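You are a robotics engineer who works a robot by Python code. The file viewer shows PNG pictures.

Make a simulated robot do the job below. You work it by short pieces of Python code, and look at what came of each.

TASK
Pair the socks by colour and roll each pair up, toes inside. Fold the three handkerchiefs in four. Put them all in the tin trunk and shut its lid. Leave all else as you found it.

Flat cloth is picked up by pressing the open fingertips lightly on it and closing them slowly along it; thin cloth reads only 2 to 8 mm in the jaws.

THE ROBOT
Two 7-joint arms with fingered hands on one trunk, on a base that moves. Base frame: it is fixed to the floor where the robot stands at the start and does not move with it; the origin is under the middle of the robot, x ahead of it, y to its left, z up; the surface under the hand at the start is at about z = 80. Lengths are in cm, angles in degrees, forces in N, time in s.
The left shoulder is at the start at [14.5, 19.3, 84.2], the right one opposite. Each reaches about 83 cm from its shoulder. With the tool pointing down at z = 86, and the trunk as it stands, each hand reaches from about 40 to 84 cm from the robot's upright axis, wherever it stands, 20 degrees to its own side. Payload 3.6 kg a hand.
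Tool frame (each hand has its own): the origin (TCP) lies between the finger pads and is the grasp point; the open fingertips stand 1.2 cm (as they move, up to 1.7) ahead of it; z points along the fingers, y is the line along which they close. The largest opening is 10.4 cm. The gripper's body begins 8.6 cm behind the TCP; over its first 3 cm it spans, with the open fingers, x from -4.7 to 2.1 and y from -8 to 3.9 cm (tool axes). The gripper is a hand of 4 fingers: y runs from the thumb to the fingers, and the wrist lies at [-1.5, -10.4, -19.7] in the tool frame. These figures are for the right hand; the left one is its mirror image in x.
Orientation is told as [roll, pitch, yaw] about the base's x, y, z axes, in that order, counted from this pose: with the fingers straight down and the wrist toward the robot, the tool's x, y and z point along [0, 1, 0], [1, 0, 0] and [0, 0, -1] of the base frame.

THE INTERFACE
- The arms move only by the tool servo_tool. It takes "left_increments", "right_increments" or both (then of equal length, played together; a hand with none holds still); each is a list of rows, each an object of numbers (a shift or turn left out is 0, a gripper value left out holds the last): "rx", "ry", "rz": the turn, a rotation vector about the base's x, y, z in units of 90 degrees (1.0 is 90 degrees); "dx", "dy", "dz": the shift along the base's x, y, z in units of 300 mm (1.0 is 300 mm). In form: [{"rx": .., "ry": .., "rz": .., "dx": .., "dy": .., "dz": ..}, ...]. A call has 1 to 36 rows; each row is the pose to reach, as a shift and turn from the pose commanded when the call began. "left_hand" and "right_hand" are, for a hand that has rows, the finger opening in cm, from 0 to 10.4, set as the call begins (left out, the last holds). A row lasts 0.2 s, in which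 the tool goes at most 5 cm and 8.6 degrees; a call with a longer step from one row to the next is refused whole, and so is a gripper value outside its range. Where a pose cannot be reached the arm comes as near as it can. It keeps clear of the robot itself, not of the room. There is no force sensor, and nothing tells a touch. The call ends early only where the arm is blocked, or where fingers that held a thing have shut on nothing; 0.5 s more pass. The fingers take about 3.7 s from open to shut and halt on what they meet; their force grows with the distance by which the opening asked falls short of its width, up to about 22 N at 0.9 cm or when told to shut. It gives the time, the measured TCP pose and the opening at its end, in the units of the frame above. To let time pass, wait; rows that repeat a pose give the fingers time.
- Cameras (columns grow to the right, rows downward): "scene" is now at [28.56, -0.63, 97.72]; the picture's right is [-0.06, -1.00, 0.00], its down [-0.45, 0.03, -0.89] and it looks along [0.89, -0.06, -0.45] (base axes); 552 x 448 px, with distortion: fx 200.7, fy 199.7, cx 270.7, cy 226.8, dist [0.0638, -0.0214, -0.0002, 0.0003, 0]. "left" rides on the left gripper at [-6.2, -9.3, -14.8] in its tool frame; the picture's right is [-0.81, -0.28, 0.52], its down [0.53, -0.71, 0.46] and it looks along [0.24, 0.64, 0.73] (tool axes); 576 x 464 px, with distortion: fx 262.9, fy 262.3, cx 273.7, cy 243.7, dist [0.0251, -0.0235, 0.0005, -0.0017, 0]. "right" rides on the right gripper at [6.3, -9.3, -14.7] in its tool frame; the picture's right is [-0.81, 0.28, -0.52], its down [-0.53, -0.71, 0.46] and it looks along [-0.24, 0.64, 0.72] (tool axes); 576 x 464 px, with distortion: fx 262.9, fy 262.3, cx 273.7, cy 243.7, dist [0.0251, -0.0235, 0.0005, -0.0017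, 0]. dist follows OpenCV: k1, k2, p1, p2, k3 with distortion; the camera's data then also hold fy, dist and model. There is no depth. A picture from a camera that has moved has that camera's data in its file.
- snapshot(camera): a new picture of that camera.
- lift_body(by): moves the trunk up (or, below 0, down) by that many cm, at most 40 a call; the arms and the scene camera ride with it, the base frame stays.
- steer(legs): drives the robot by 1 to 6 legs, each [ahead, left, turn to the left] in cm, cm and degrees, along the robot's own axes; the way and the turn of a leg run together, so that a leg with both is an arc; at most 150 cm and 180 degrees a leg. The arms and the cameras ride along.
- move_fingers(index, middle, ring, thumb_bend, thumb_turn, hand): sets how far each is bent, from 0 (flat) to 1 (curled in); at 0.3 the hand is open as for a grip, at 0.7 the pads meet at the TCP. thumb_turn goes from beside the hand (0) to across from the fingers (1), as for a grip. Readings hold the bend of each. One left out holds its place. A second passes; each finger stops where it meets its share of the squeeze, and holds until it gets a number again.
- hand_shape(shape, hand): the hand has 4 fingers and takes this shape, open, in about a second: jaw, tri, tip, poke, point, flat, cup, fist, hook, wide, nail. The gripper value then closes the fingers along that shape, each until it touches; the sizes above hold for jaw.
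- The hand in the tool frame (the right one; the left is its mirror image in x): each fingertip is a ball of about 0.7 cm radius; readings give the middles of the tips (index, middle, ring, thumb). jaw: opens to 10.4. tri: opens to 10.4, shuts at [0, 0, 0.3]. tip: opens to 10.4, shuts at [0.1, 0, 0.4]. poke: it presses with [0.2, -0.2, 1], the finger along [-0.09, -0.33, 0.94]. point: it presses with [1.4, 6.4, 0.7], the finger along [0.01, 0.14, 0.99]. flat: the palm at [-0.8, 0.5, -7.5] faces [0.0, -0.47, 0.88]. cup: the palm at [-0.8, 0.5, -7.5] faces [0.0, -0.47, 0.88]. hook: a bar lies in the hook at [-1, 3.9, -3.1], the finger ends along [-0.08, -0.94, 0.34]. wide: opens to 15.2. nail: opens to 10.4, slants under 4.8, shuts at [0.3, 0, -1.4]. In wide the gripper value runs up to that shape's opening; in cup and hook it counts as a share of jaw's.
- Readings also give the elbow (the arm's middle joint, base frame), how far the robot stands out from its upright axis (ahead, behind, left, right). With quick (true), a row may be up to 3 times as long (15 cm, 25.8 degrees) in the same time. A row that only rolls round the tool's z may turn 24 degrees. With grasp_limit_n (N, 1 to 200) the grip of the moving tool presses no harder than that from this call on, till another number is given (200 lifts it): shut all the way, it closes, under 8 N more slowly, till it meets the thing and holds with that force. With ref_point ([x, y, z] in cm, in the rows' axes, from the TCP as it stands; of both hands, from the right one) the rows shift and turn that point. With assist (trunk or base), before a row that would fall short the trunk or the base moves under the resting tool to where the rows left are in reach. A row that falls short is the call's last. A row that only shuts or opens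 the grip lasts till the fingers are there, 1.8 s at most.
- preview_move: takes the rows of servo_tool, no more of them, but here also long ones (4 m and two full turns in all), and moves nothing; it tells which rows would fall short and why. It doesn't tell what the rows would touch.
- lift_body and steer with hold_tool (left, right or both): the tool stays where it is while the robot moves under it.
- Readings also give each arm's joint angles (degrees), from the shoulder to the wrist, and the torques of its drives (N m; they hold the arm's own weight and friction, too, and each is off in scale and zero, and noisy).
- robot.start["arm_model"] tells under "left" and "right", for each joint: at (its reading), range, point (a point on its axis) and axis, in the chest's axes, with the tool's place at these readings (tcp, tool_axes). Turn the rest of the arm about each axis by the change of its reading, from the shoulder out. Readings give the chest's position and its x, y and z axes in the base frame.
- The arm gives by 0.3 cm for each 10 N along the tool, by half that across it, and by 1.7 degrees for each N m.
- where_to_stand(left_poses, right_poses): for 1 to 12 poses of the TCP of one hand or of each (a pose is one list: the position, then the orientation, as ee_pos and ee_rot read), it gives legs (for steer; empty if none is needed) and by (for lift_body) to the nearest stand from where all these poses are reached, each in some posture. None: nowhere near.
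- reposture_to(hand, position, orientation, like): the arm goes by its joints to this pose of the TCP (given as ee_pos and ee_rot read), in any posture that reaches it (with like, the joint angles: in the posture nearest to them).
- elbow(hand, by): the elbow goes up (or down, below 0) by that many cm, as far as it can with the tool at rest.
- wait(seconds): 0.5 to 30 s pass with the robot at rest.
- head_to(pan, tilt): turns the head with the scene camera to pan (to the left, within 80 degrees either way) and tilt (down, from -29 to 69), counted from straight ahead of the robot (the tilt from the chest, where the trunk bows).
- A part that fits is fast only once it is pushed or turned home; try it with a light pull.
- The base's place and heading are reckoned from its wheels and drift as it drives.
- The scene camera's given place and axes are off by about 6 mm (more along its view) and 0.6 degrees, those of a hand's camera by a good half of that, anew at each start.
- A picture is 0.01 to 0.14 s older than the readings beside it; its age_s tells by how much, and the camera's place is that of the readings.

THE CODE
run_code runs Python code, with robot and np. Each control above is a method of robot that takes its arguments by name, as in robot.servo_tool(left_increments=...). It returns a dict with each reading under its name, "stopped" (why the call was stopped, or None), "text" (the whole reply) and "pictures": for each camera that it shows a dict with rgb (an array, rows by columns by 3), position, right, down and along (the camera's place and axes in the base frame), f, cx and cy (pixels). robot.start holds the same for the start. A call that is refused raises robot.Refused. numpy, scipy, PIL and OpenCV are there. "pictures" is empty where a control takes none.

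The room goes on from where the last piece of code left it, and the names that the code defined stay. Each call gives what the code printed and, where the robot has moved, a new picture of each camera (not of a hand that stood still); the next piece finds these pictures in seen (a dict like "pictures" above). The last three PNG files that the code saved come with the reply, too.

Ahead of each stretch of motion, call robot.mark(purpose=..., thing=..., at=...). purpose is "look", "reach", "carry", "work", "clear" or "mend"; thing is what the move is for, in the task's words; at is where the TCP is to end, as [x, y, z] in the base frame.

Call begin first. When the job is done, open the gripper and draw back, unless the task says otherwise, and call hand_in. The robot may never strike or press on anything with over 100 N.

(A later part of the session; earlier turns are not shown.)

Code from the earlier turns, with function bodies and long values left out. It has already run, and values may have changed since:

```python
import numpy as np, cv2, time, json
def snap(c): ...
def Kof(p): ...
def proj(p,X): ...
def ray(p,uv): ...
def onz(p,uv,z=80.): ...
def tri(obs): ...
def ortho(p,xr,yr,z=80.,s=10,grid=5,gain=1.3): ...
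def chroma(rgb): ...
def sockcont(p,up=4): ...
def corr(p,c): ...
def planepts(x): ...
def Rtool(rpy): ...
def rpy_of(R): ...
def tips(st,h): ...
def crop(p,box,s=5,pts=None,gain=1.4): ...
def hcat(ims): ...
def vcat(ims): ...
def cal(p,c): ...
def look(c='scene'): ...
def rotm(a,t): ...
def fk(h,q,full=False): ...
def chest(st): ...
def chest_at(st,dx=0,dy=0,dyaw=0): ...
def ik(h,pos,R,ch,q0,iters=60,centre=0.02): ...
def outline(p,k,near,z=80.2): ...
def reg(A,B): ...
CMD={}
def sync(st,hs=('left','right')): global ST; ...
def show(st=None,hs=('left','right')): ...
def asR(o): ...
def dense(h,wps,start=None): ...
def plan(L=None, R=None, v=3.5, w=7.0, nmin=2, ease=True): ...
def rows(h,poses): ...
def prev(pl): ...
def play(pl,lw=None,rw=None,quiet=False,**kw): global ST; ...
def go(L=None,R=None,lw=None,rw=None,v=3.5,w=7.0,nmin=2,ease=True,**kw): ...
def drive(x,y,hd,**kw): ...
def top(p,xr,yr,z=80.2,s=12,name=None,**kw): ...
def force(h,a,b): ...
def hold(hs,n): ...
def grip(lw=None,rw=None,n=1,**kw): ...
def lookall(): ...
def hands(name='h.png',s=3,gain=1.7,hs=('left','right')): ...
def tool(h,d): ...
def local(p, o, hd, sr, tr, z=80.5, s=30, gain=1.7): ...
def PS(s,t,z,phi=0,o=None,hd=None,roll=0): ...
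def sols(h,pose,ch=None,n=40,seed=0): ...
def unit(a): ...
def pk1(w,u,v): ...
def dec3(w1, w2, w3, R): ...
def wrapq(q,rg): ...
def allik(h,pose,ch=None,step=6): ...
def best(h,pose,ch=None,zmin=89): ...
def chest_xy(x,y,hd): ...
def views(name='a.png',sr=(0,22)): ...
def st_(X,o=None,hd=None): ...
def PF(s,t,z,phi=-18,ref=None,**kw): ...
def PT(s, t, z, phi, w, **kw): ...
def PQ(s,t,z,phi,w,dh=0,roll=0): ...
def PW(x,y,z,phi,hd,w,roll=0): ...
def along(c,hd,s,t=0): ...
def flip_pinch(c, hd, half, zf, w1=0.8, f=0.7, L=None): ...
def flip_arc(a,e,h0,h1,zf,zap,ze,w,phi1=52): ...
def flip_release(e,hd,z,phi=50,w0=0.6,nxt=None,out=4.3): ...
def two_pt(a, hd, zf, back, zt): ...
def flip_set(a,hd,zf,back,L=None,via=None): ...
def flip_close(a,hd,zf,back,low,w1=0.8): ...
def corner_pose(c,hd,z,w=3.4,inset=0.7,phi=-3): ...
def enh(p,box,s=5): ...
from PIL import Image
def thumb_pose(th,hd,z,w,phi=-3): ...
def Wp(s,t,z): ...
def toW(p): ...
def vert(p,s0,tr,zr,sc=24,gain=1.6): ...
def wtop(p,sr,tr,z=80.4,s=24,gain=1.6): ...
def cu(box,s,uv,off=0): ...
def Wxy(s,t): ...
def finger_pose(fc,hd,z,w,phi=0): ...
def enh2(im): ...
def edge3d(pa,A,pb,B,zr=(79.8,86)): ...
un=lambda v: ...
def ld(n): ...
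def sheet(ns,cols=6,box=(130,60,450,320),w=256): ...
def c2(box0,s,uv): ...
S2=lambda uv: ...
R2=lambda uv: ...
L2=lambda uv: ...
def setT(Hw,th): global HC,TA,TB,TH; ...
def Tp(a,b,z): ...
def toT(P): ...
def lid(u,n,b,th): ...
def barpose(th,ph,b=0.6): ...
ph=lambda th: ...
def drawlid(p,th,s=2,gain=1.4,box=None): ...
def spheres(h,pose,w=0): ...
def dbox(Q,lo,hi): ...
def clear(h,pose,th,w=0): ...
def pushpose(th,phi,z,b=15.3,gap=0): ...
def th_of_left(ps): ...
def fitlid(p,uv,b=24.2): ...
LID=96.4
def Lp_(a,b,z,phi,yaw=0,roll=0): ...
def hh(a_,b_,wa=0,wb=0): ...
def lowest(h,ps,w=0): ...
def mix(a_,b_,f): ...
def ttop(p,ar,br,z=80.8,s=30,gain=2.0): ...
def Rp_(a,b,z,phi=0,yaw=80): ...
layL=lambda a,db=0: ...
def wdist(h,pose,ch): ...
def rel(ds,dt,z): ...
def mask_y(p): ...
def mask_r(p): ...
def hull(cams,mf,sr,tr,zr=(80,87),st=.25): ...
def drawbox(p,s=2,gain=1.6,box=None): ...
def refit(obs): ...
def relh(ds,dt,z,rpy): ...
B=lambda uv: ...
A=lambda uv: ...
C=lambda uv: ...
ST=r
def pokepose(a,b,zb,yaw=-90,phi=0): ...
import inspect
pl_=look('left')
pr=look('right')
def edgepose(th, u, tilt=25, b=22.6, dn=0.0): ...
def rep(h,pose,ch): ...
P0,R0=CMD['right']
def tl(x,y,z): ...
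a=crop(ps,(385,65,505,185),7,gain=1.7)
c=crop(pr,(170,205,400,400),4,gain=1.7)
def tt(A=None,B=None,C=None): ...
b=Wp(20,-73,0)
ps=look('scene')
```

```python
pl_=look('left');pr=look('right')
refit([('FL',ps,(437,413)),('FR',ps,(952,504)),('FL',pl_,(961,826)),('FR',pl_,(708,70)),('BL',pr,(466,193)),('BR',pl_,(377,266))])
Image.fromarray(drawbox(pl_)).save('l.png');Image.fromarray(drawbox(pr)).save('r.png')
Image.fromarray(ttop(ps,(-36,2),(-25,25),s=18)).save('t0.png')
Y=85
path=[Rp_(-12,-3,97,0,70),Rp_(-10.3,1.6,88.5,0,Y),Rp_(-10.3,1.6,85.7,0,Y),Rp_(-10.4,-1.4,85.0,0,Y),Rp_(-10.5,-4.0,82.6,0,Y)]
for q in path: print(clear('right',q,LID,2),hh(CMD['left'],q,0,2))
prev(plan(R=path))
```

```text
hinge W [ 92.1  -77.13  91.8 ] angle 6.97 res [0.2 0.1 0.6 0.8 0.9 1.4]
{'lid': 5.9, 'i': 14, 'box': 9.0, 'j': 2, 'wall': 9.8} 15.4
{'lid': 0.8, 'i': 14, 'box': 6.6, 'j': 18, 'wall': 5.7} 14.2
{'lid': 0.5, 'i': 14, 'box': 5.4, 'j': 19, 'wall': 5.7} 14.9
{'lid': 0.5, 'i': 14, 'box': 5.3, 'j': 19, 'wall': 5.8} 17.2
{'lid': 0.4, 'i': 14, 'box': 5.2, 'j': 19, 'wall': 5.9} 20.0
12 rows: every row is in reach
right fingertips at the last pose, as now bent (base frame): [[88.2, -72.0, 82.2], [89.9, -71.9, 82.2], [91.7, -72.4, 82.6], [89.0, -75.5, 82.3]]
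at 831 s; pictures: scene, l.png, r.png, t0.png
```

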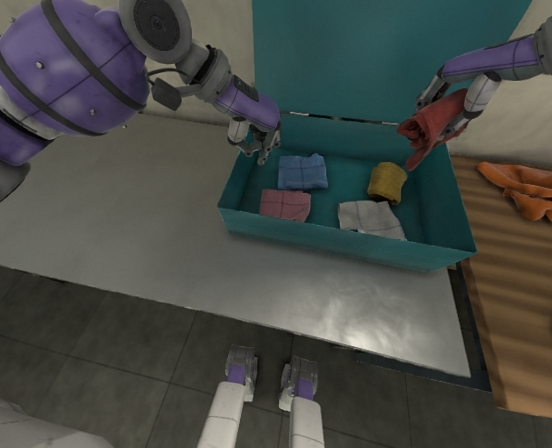

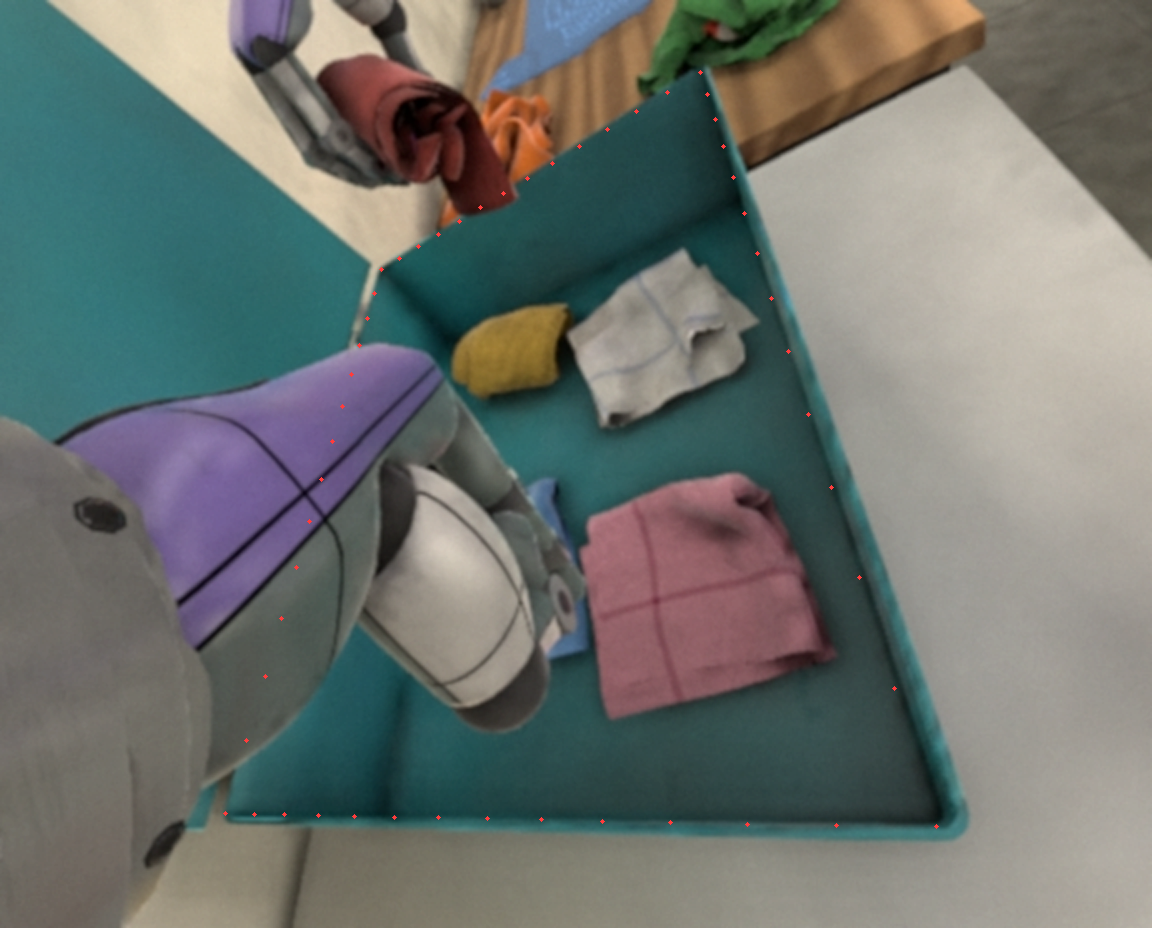

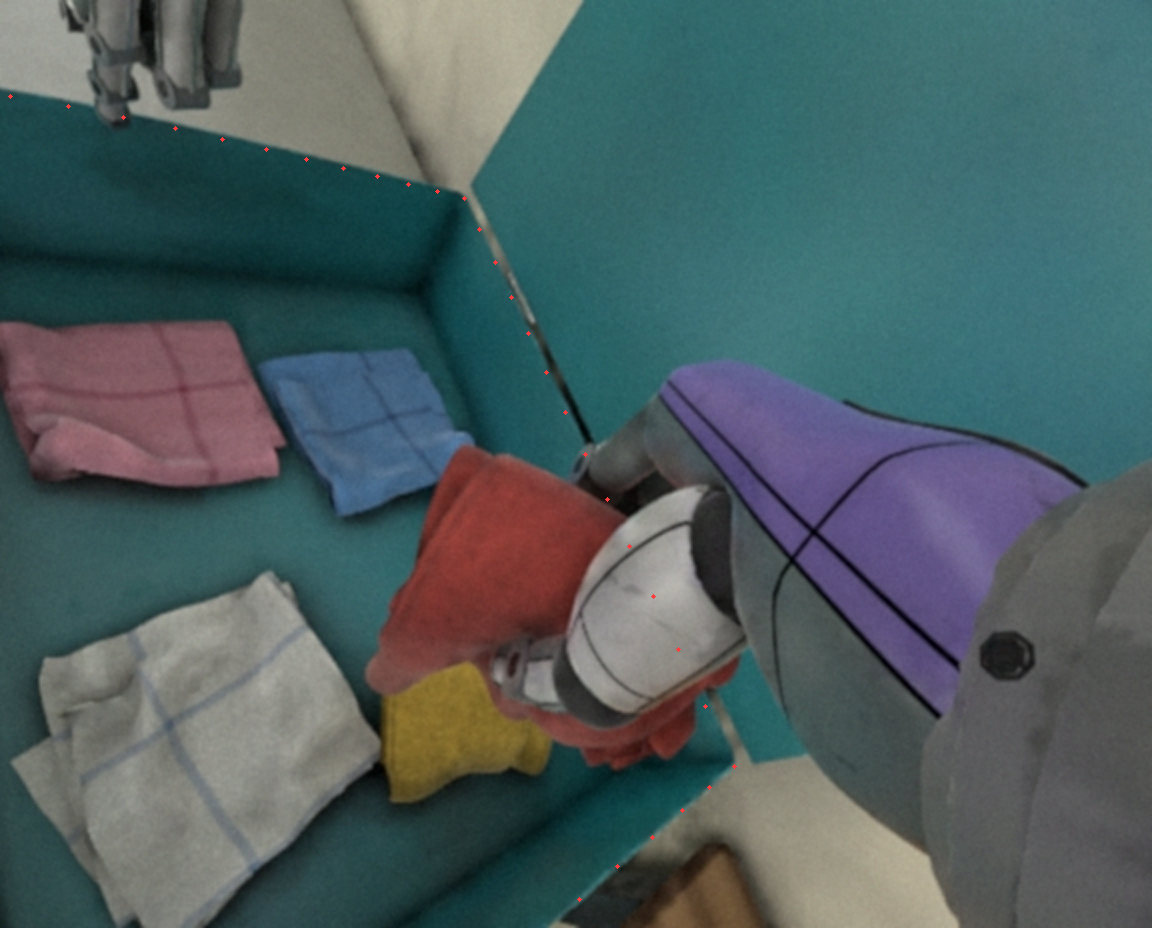

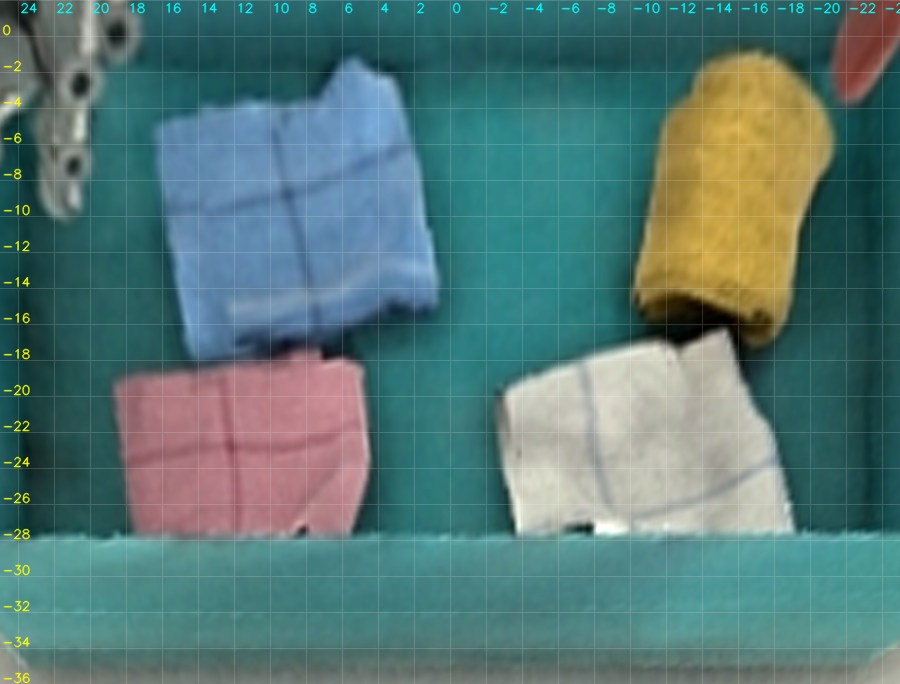

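```python
C,r=spheres('right',path[-1],2)
for c_,r_ in zip(C,r): print(toT(c_).round(1),r_)
print(LID,clear('right',path[-1],LID,2))
```

```text
[-11.8  -2.8  82.2] 0.7
[-10.3  -2.   82.2] 0.7
[-8.8 -1.2 82.2] 0.7
[-12.4  -1.6  85.4] 0.85
[-10.9  -0.8  85.4] 0.85
[-9.4 -0.1 85.4] 0.85
[-12.8  -1.7  91. ] 1.0
[-10.9  -0.7  91. ] 1.0
[-8.9  0.3 91. ] 1.0
[-11.8  -2.8  92.6] 1.6
[-10.3  -2.1  92.6] 1.6
[-8.6 -1.2 92.6] 1.6
[-8.7 -4.9 95.1] 3.0
[-7.2 -7.7 98.1] 3.3
[ -4.4 -12.6 102.3] 5.5
[-11.9 -15.1  97.3] 2.3
[-9.7 -5.6 82.3] 0.7
[-9.4 -6.2 84.6] 1.0
[-8.9 -7.1 88.9] 1.5
[-8.7 -7.6 91.6] 2.4
96.4 {'lid': 0.4, 'i': 14, 'box': 5.2, 'j': 19, 'wall': 5.9}
at 831 s; pictures: none, as the robot has not moved
```

```python
import types,dis
mine={'ps','pl_','pr','ims','im','i','fn','ch0','rep','s','t','hd','b','ch','P0','R0','tl','a','c','p','tt','Y','path','q','C','r','c_','r_'}
def gl(code):
    out={i_.argval for i_ in dis.get_instructions(code) if i_.opname=='LOAD_GLOBAL'}
    for k_ in code.co_consts:
        if isinstance(k_,types.CodeType): out|=gl(k_)
    return out
for n_,f_ in list(globals().items()):
    if isinstance(f_,types.FunctionType) and f_.__globals__ is globals():
        u_=gl(f_.__code__)&mine
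        if u_: print(n_,u_)
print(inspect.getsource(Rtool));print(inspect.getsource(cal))
R0=np.array([[0,1,0],[1,0,0],[0,0,-1.]]).T
sync(ST);show()
```

```text
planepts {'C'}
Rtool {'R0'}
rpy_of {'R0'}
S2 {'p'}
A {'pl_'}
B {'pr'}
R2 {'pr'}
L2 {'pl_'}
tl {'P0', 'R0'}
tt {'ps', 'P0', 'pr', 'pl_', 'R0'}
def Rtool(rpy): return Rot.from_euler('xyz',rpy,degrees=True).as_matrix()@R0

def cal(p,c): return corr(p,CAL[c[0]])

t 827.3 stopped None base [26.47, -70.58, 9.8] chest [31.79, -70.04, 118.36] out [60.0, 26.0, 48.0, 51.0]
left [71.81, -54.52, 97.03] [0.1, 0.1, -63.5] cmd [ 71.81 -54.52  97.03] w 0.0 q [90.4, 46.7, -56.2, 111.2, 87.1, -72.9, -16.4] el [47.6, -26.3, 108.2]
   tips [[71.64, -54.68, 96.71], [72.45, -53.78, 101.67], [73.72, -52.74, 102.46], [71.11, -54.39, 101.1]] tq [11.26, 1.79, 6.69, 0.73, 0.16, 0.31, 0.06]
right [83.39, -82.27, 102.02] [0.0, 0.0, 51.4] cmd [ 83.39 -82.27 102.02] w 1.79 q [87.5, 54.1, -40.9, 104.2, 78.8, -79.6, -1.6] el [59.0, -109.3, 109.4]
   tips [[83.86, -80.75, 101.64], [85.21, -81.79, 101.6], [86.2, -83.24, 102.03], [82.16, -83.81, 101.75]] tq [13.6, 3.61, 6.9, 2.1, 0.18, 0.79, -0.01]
at 831 s; pictures: none, as the robot has not moved
```

```python
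path=[Rp_(-12,-3,97,0,70),Rp_(-10.3,1.6,88.5,0,Y),Rp_(-10.3,1.6,85.7,0,Y),Rp_(-10.4,-1.4,85.0,0,Y),Rp_(-10.5,-4.0,82.6,0,Y)]
for q in path: print(clear('right',q,LID,2),hh(CMD['left'],q,0,2),rpy_of(q[1]))
prev(plan(R=path))
print(tips(ST,'right').round(2))
Image.fromarray(crop(ps,(385,65,505,185),7,gain=1.7,pts=tips(ST,'right'))).save('a.png')
```

```text
{'lid': 8.5, 'i': 8, 'box': 8.3, 'j': 2, 'wall': 13.7} 15.4 [ 0.          0.         76.96742714]
{'lid': 6.3, 'i': 14, 'box': 5.3, 'j': 5, 'wall': 11.2} 13.7 [ 0.          0.         91.96742714]
{'lid': 6.0, 'i': 14, 'box': 4.9, 'j': 8, 'wall': 11.2} 14.5 [ 0.          0.         91.96742714]
{'lid': 6.0, 'i': 14, 'box': 4.8, 'j': 8, 'wall': 11.3} 16.8 [ 0.          0.         91.96742714]
{'lid': 5.8, 'i': 14, 'box': 4.7, 'j': 11, 'wall': 11.4} 19.6 [ 0.          0.         91.96742714]
12 rows: every row is in reach
right fingertips at the last pose, as now bent (base frame): [[88.2, -72.0, 82.2], [89.9, -71.9, 82.2], [91.7, -72.4, 82.6], [89.0, -75.5, 82.3]]
[[ 83.86 -80.75 101.64]
 [ 85.21 -81.79 101.6 ]
 [ 86.2  -83.24 102.03]
 [ 82.16 -83.81 101.75]]
at 831 s; pictures: scene, a.png
```

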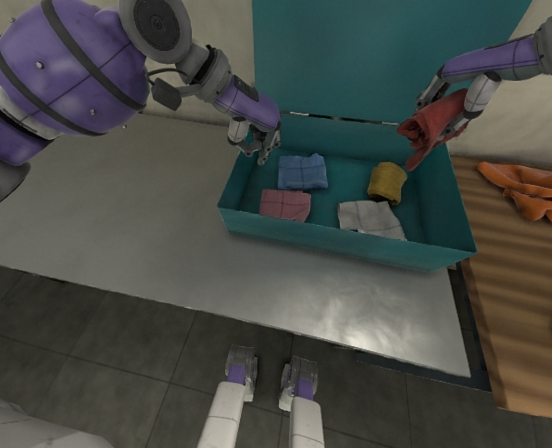

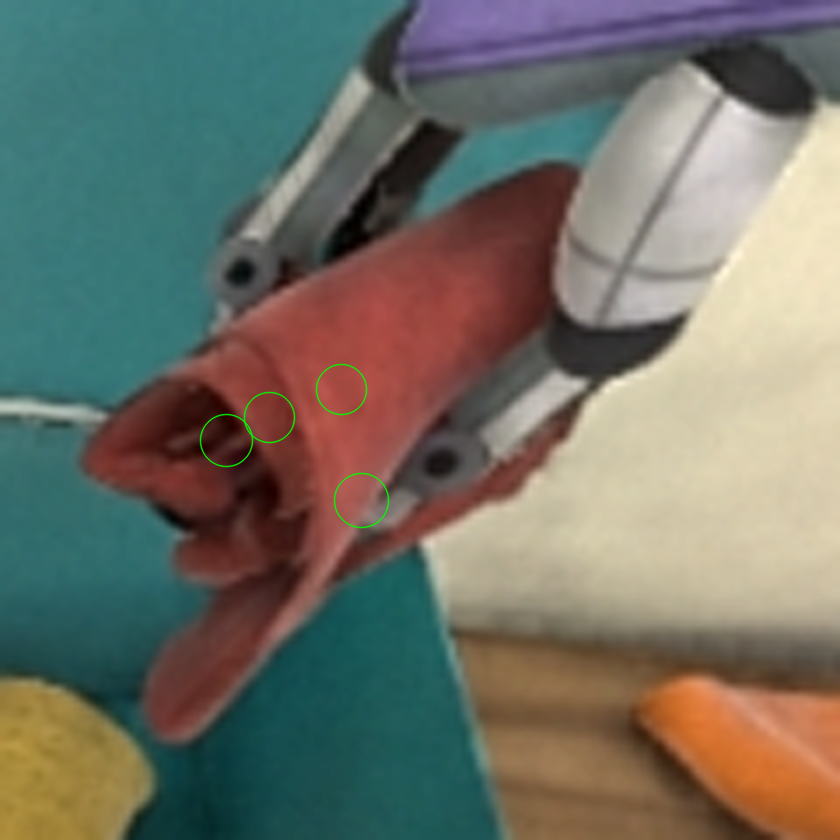

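```python
robot.mark(purpose='carry',thing='red sock roll',at=Tp(-10.5,-4.0,82).round(1).tolist())
go(R=[Rp_(-12,-3,97,0,70),Rp_(-10.3,1.0,90.5,0,Y),Rp_(-10.3,1.4,87.2,0,Y)],v=2.5,w=6)
ps=look('scene');pl_=look('left');pr=look('right')
def around(p,X,hw=60,s=6,gain=2.0,pts=None):
    u_,v_=proj(p,X)[0];H_,W_=p['rgb'].shape[:2];x0=int(np.clip(u_-hw,0,W_-2*hw));y0=int(np.clip(v_-hw,0,H_-2*hw));bx=(x0,y0,x0+2*hw,y0+2*hw);print(bx)
    return crop(p,bx,s,gain=gain,pts=pts)
Image.fromarray(around(ps,Tp(-11,-1,85),50,8)).save('a.png');Image.fromarray(around(pl_,Tp(-11,-1,85),80,5,2.4)).save('b.png')
```

```text
t 834.0 stopped None base [26.48, -70.57, 9.8] chest [31.82, -69.94, 118.36] out [66.0, 26.0, 48.0, 36.0]
right [88.42, -68.03, 87.18] [-0.2, 0.0, 92.0] cmd [ 88.44 -68.15  87.2 ] w 1.78 q [89.2, 21.1, -50.0, 58.0, 83.5, -77.4, -58.7] el [65.3, -92.9, 104.8]
   tips [[87.79, -66.57, 86.8], [89.49, -66.48, 86.76], [91.18, -66.94, 87.2], [88.4, -70.03, 86.86]] tq [18.72, 0.57, 5.05, 4.43, 0.55, 0.37, 0.05]
(287, 117, 387, 217)
(160, 147, 320, 307)
at 834 s; pictures: scene, right, a.png, b.png
```

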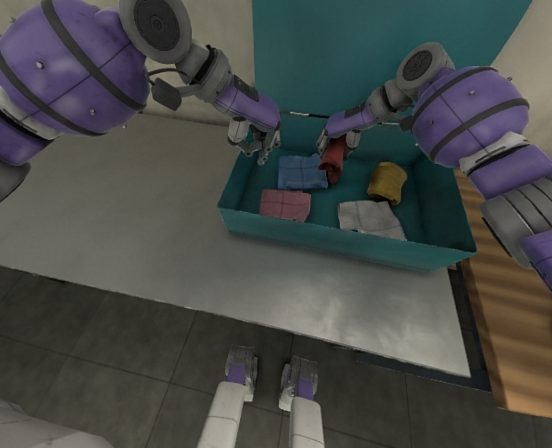

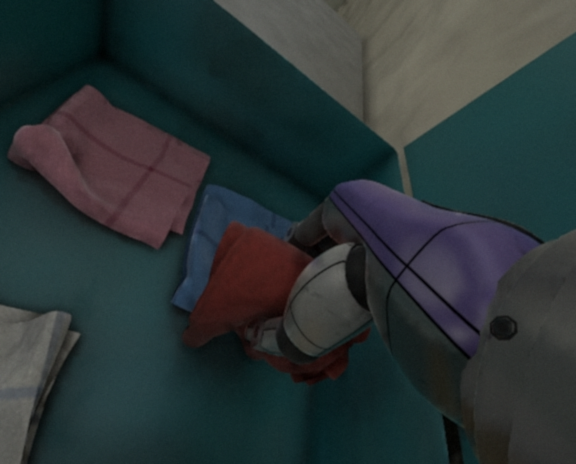

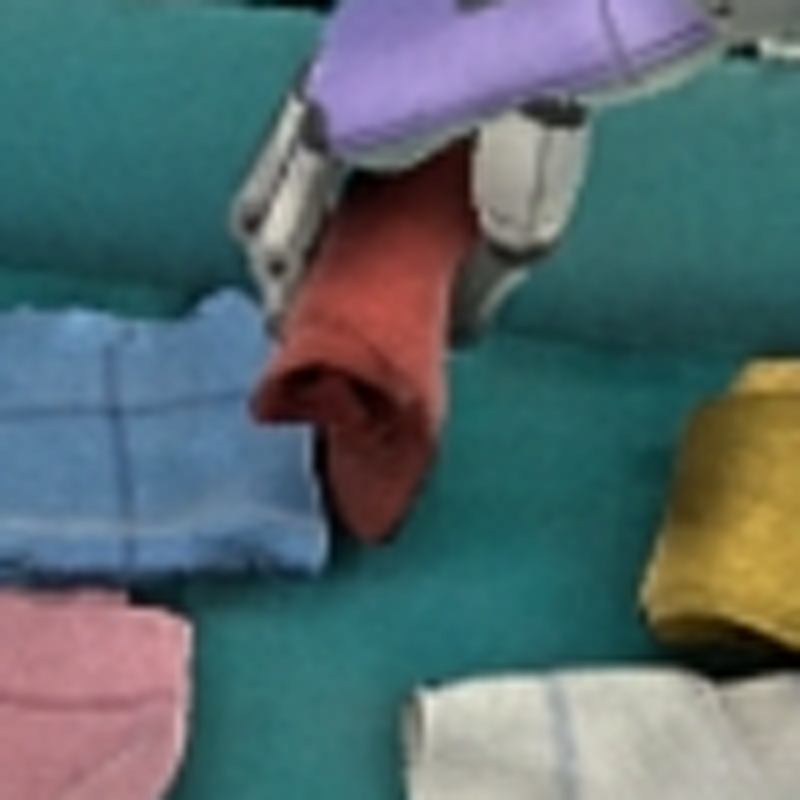

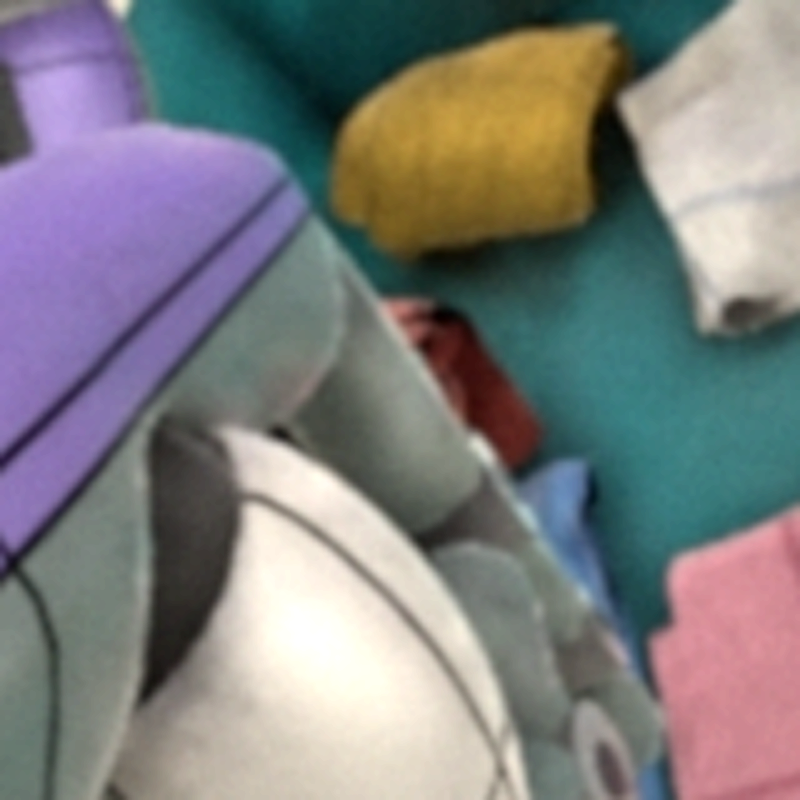

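```python
go(R=[Rp_(-10.3,1.0,85.8,0,Y),Rp_(-10.4,-1.6,84.9,0,Y),Rp_(-10.5,-3.7,83.0,0,Y),Rp_(-10.5,-4.1,82.2,0,Y)],v=0.9,w=6)
ps=look('scene');pl_=look('left');pr=look('right')
Image.fromarray(around(ps,Tp(-11,-4,83),50,8)).save('a.png');Image.fromarray(around(pl_,Tp(-11,-4,83),80,5,2.4)).save('b.png')
Image.fromarray(crop(pr,(0,60,460,464),2,gain=2.2)).save('c.png')
```

```text
t 840.4 stopped None base [26.48, -70.57, 9.8] chest [31.8, -69.96, 118.41] out [66.0, 26.0, 48.0, 38.0]
right [88.98, -73.52, 82.19] [-0.2, -0.1, 91.9] cmd [ 88.91 -73.64  82.2 ] w 1.79 q [85.3, 24.9, -49.7, 53.1, 86.4, -75.2, -69.0] el [64.11, -95.1, 103.5]
   tips [[88.35, -72.06, 81.81], [90.05, -71.97, 81.78], [91.75, -72.44, 82.21], [88.96, -75.52, 81.87]] tq [18.13, 0.76, 4.44, 4.06, 0.5, 0.23, 0.01]
(296, 124, 396, 224)
(168, 139, 328, 299)
at 841 s; pictures: scene, right, a.png, b.png, c.png
```

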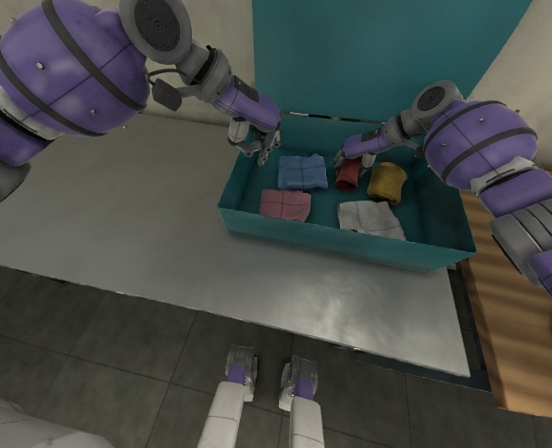

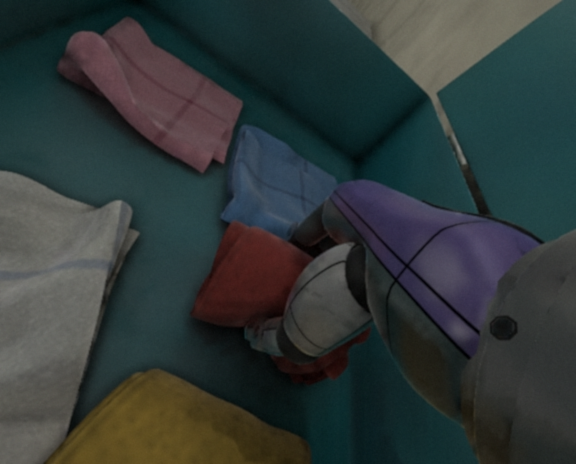

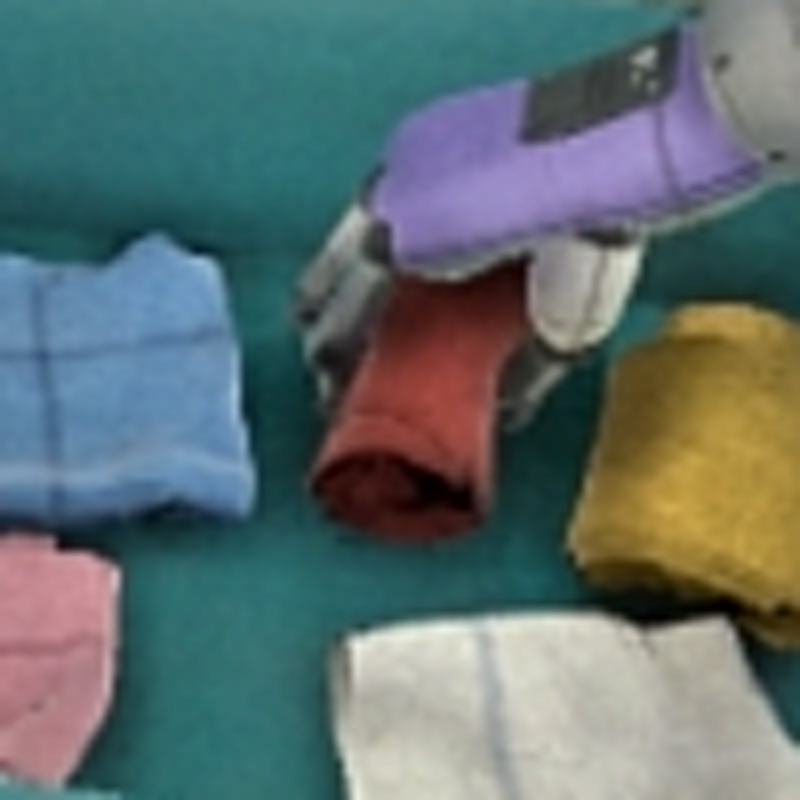

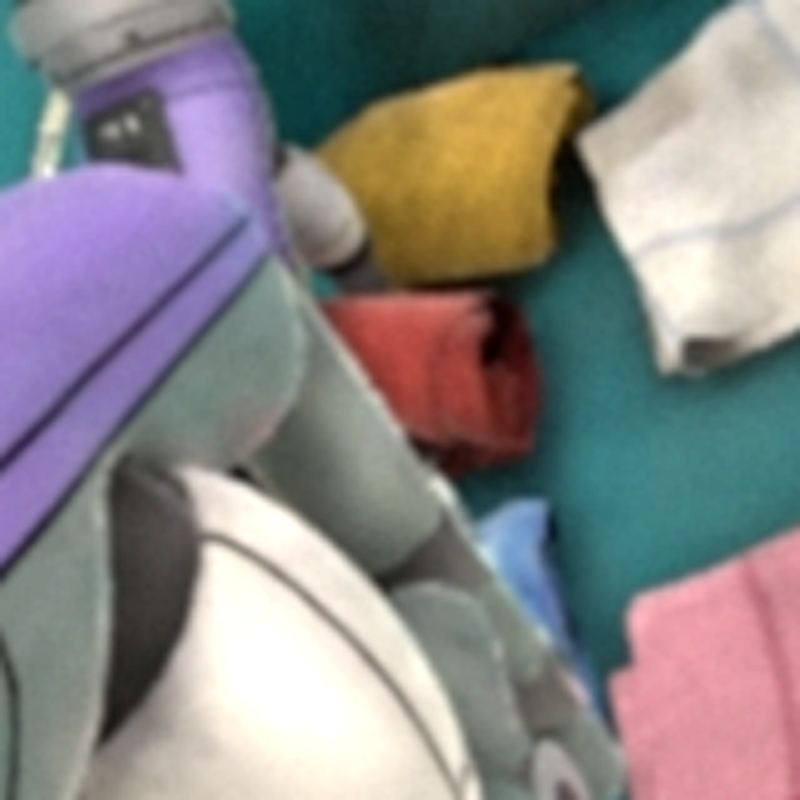

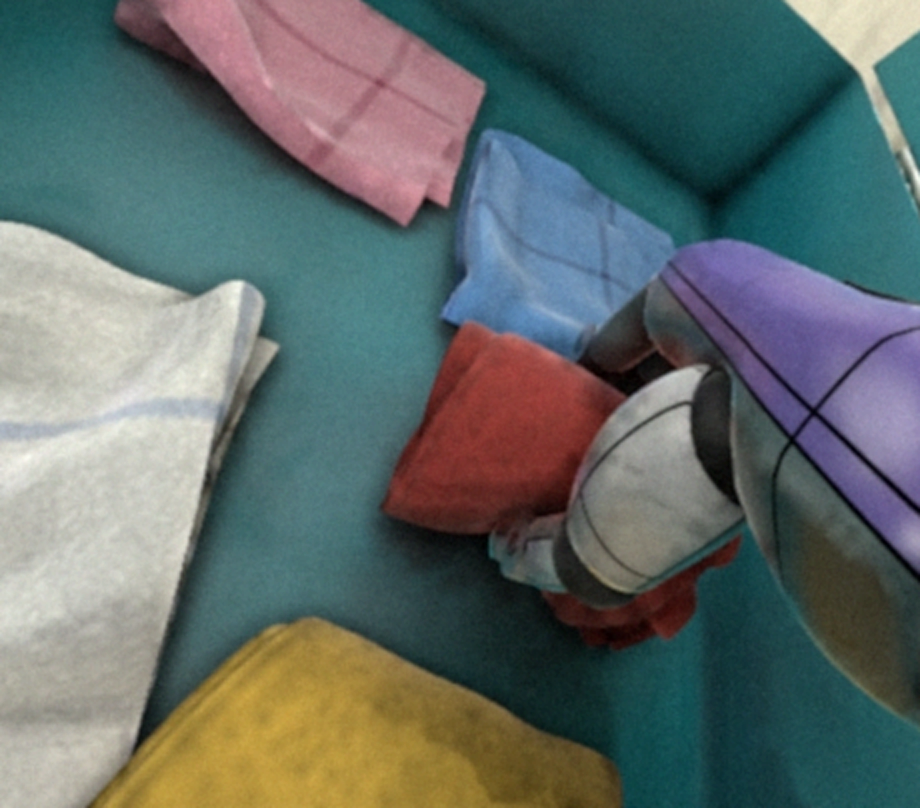

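```python
robot.mark(purpose='clear',thing='red sock roll',at=Tp(-12,-5,98).round(1).tolist())
go(R=[Rp_(-10.5,-4.1,82.1,0,Y),Rp_(-10.5,-4.1,82.7,0,Y)],rw=8.2,nmin=10,v=0.9,ease=False,grasp_limit_n=200)
ps=look('scene');pl_=look('left');pr=look('right')
Image.fromarray(around(ps,Tp(-11,-4,83),50,8)).save('a.png');Image.fromarray(around(pl_,Tp(-11,-4,83),80,5,2.4)).save('b.png')
Image.fromarray(crop(pr,(0,60,460,464),2,gain=2.2)).save('c.png')
```

```text
t 843.8 stopped None base [26.48, -70.57, 9.8] chest [31.81, -69.95, 118.41] out [66.0, 26.0, 48.0, 38.0]
right [88.94, -73.51, 82.66] [-0.2, 0.0, 91.9] cmd [ 88.91 -73.64  82.7 ] w 8.18 q [85.5, 25.2, -49.6, 53.9, 86.3, -75.6, -68.3] el [64.1, -95.3, 103.6]
   tips [[88.2, -68.76, 82.2], [89.94, -68.68, 82.34], [91.59, -68.54, 82.66], [89.07, -78.3, 82.34]] tq [18.94, 1.68, 4.51, 4.12, 0.63, 0.12, 0.02]
(296, 124, 396, 224)
(168, 139, 328, 299)
at 844 s; pictures: scene, right, a.png, b.png, c.png
```

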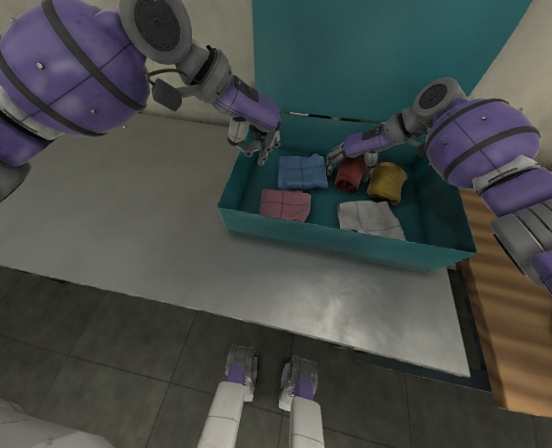

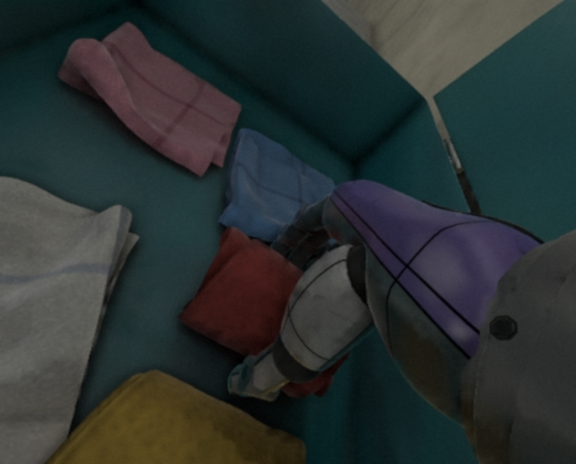

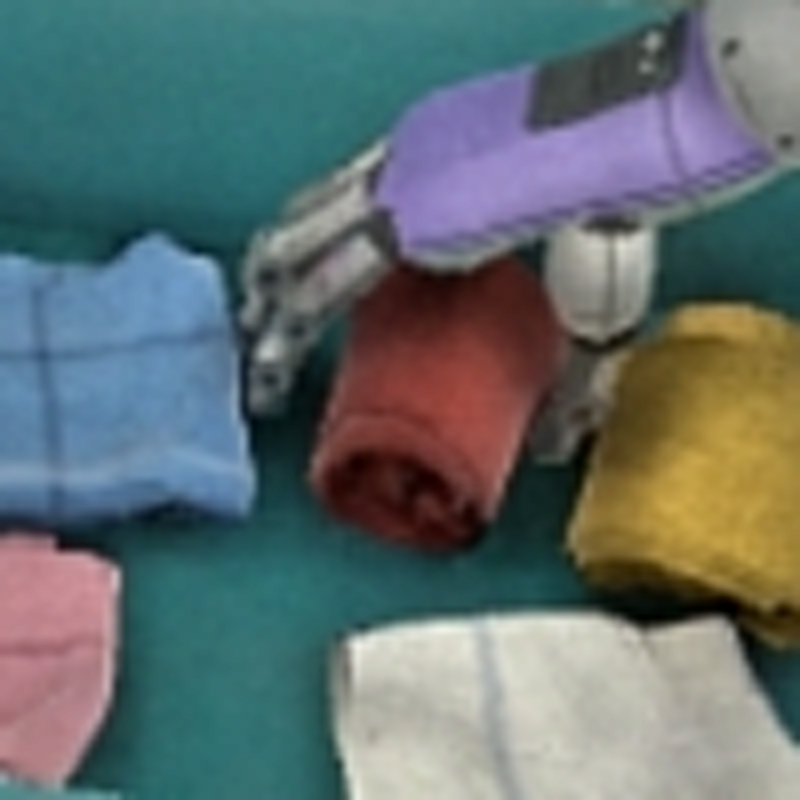

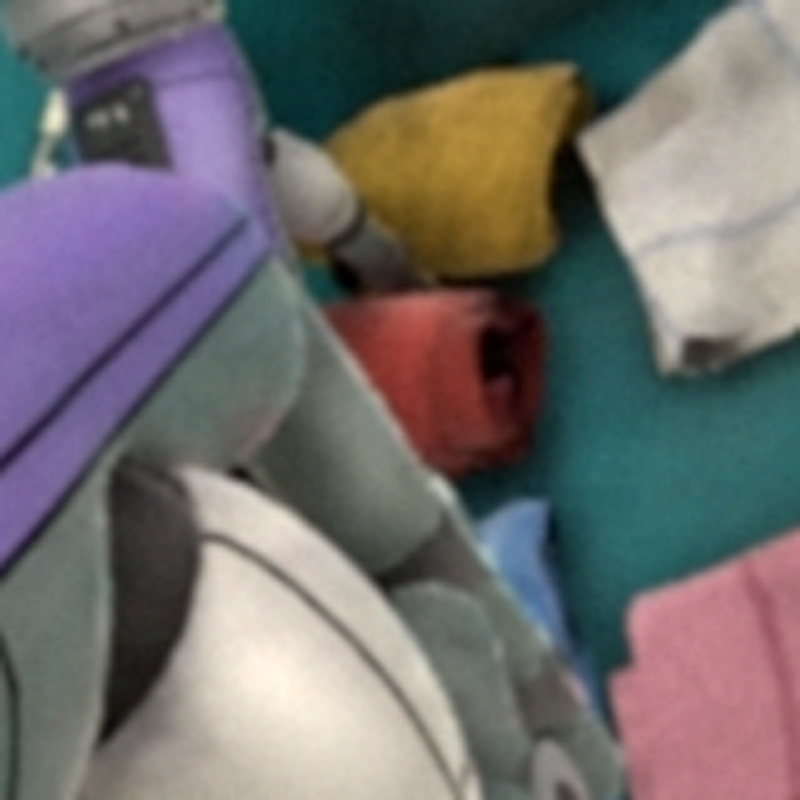

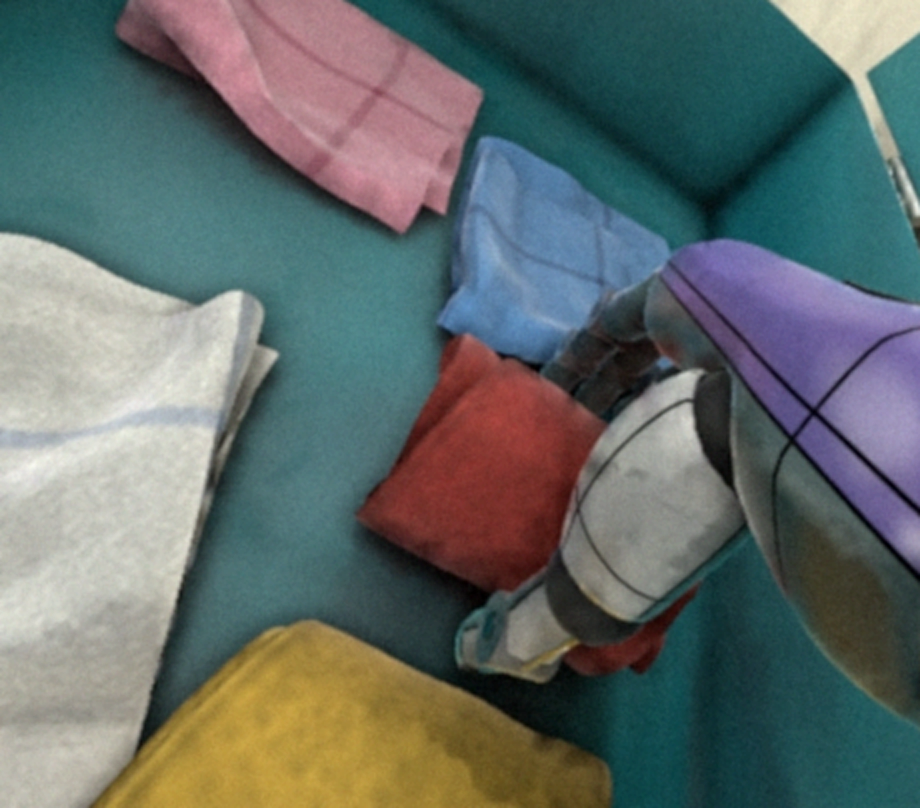

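```python
pl=plan(R=[Rp_(-10.5,-4.4,85.5,0,Y),Rp_(-10.8,-4.6,90,0,Y-3),Rp_(-15,-6,98,0,60),Rp_(-23,-8,105,0,35)],v=2.5,w=6)
if prev(pl): play(pl)
ps=look('scene');pl_=look('left');pr=look('right')
Image.fromarray(crop(ps,(205,100,485,280),4,gain=1.8)).save('a.png')
Image.fromarray(crop(pl_,(160,20,480,400),3,gain=2.0)).save('b.png')
Image.fromarray(crop(pr,(0,0,576,464),2,gain=2.0)).save('c.png')
```

```text
14 rows: every row is in reach
right fingertips at the last pose, as now bent (base frame): [[80.2, -75.3, 104.6], [81.3, -76.6, 104.6], [82.5, -77.7, 105.0], [73.3, -82.2, 104.7]]
t 846.9 stopped None base [26.48, -70.57, 9.8] chest [31.79, -69.96, 118.43] out [56.0, 26.0, 48.0, 51.0]
right [76.93, -78.94, 105.04] [-0.1, 0.0, 42.0] cmd [ 76.97 -79.02 105.  ] w 8.18 q [89.4, 54.7, -40.2, 122.3, 73.0, -86.9, 24.3] el [59.1, -109.5, 110.2]
   tips [[80.09, -75.32, 104.58], [81.27, -76.6, 104.72], [82.44, -77.76, 105.03], [73.35, -82.12, 104.72]] tq [13.02, 2.51, 5.98, 0.45, -0.13, 0.54, -0.05]
at 847 s; pictures: scene, right, a.png, b.png, c.png
```

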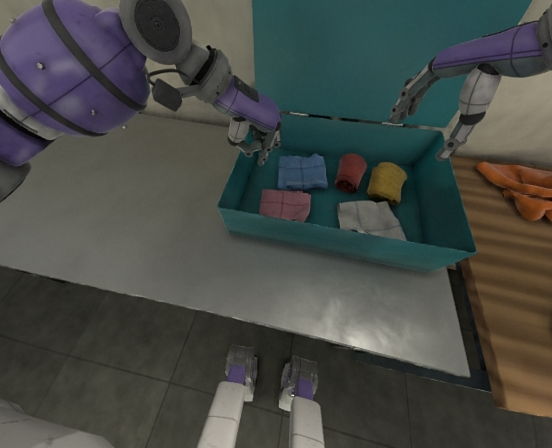

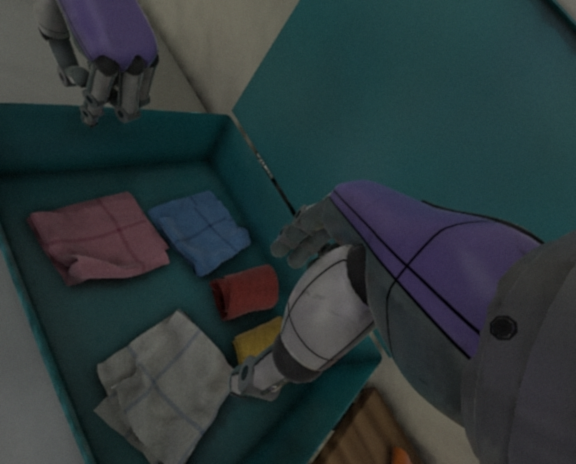

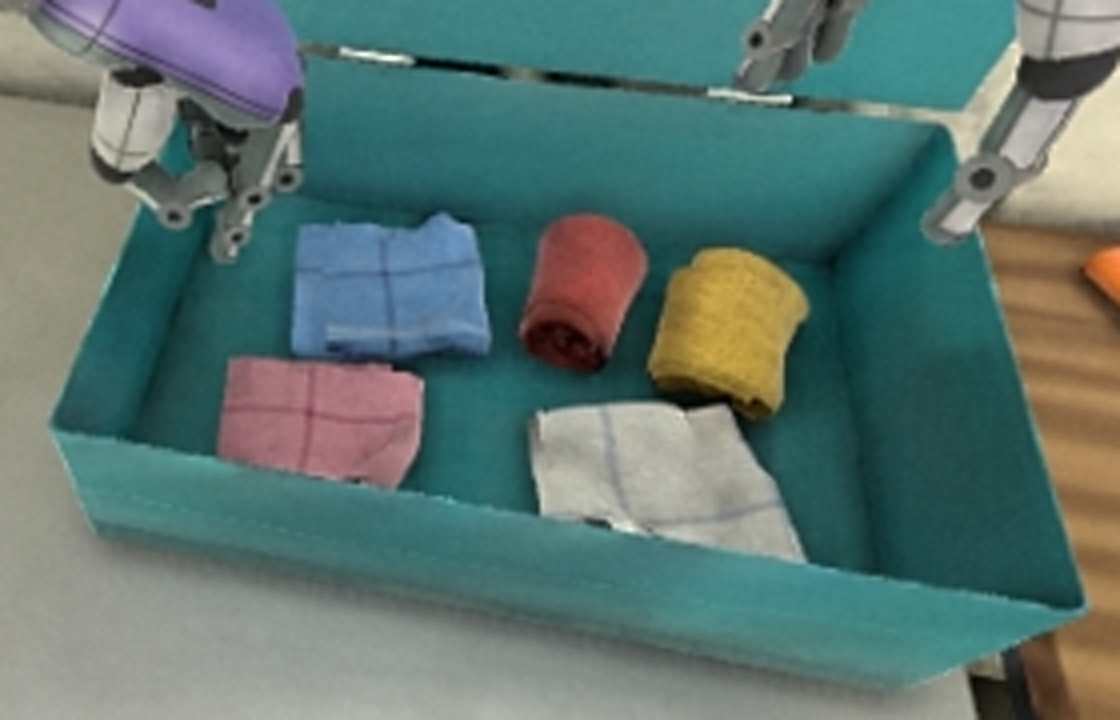

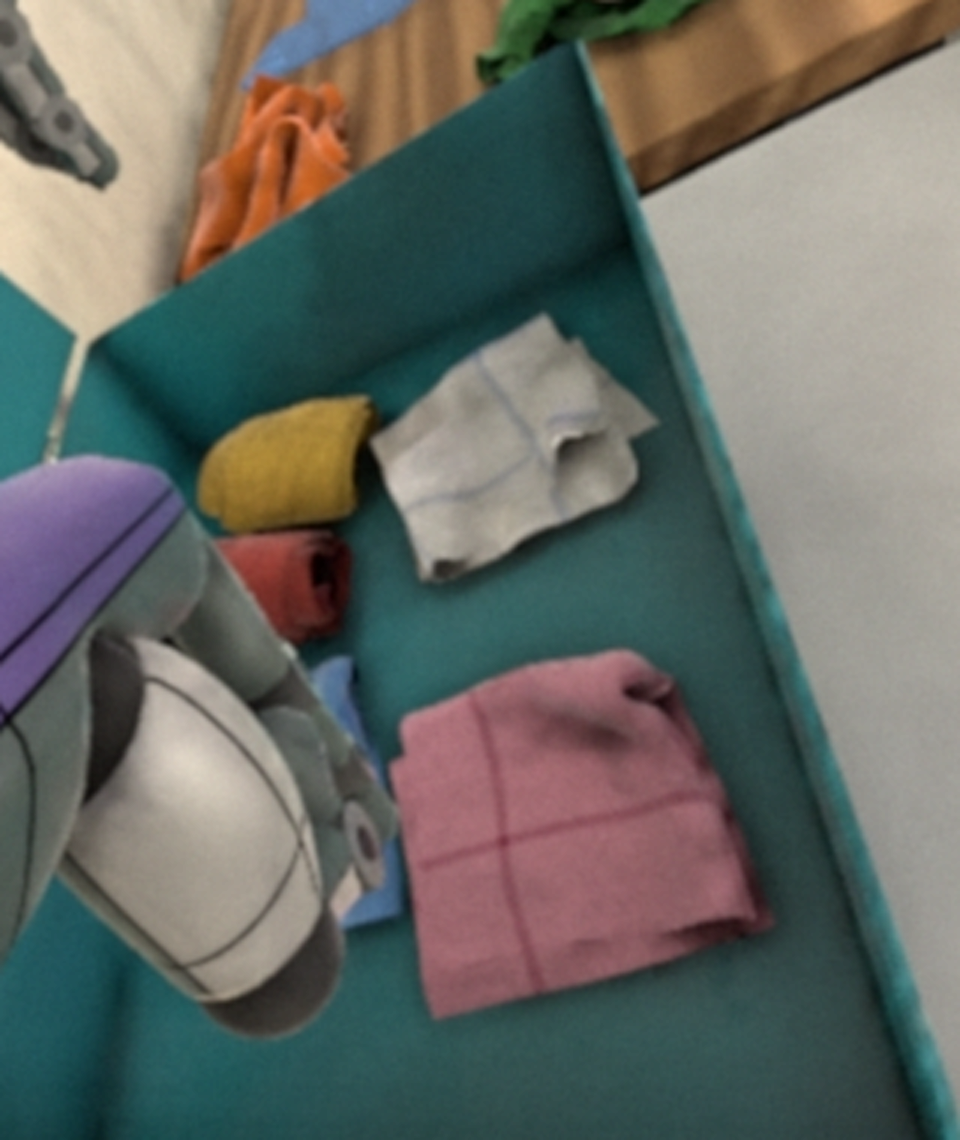

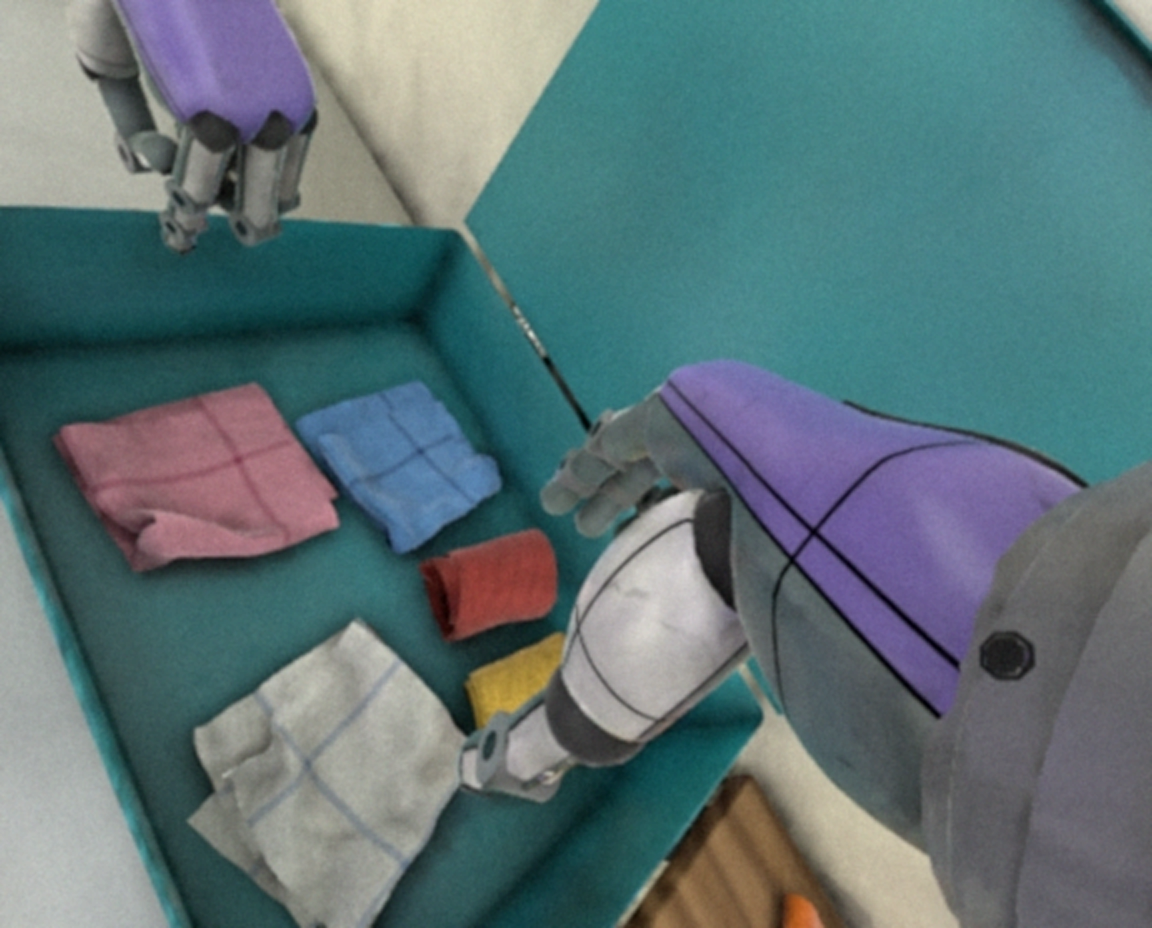

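```python
Image.fromarray(ttop(pr,(-36,-14),(-23,1),s=40,z=81.0)).save('a.png')
Image.fromarray(ttop(pl_,(-36,-14),(-23,1),s=40,z=81.0)).save('b.png')
Image.fromarray(hcat([crop(pr,(80,295,245,464),4,gain=2.0),crop(pl_,(270,110,392,235),5,gain=2.0)]) if True else None).save('c.png')
```

```text
at 847 s; pictures: a.png, b.png, c.png
```

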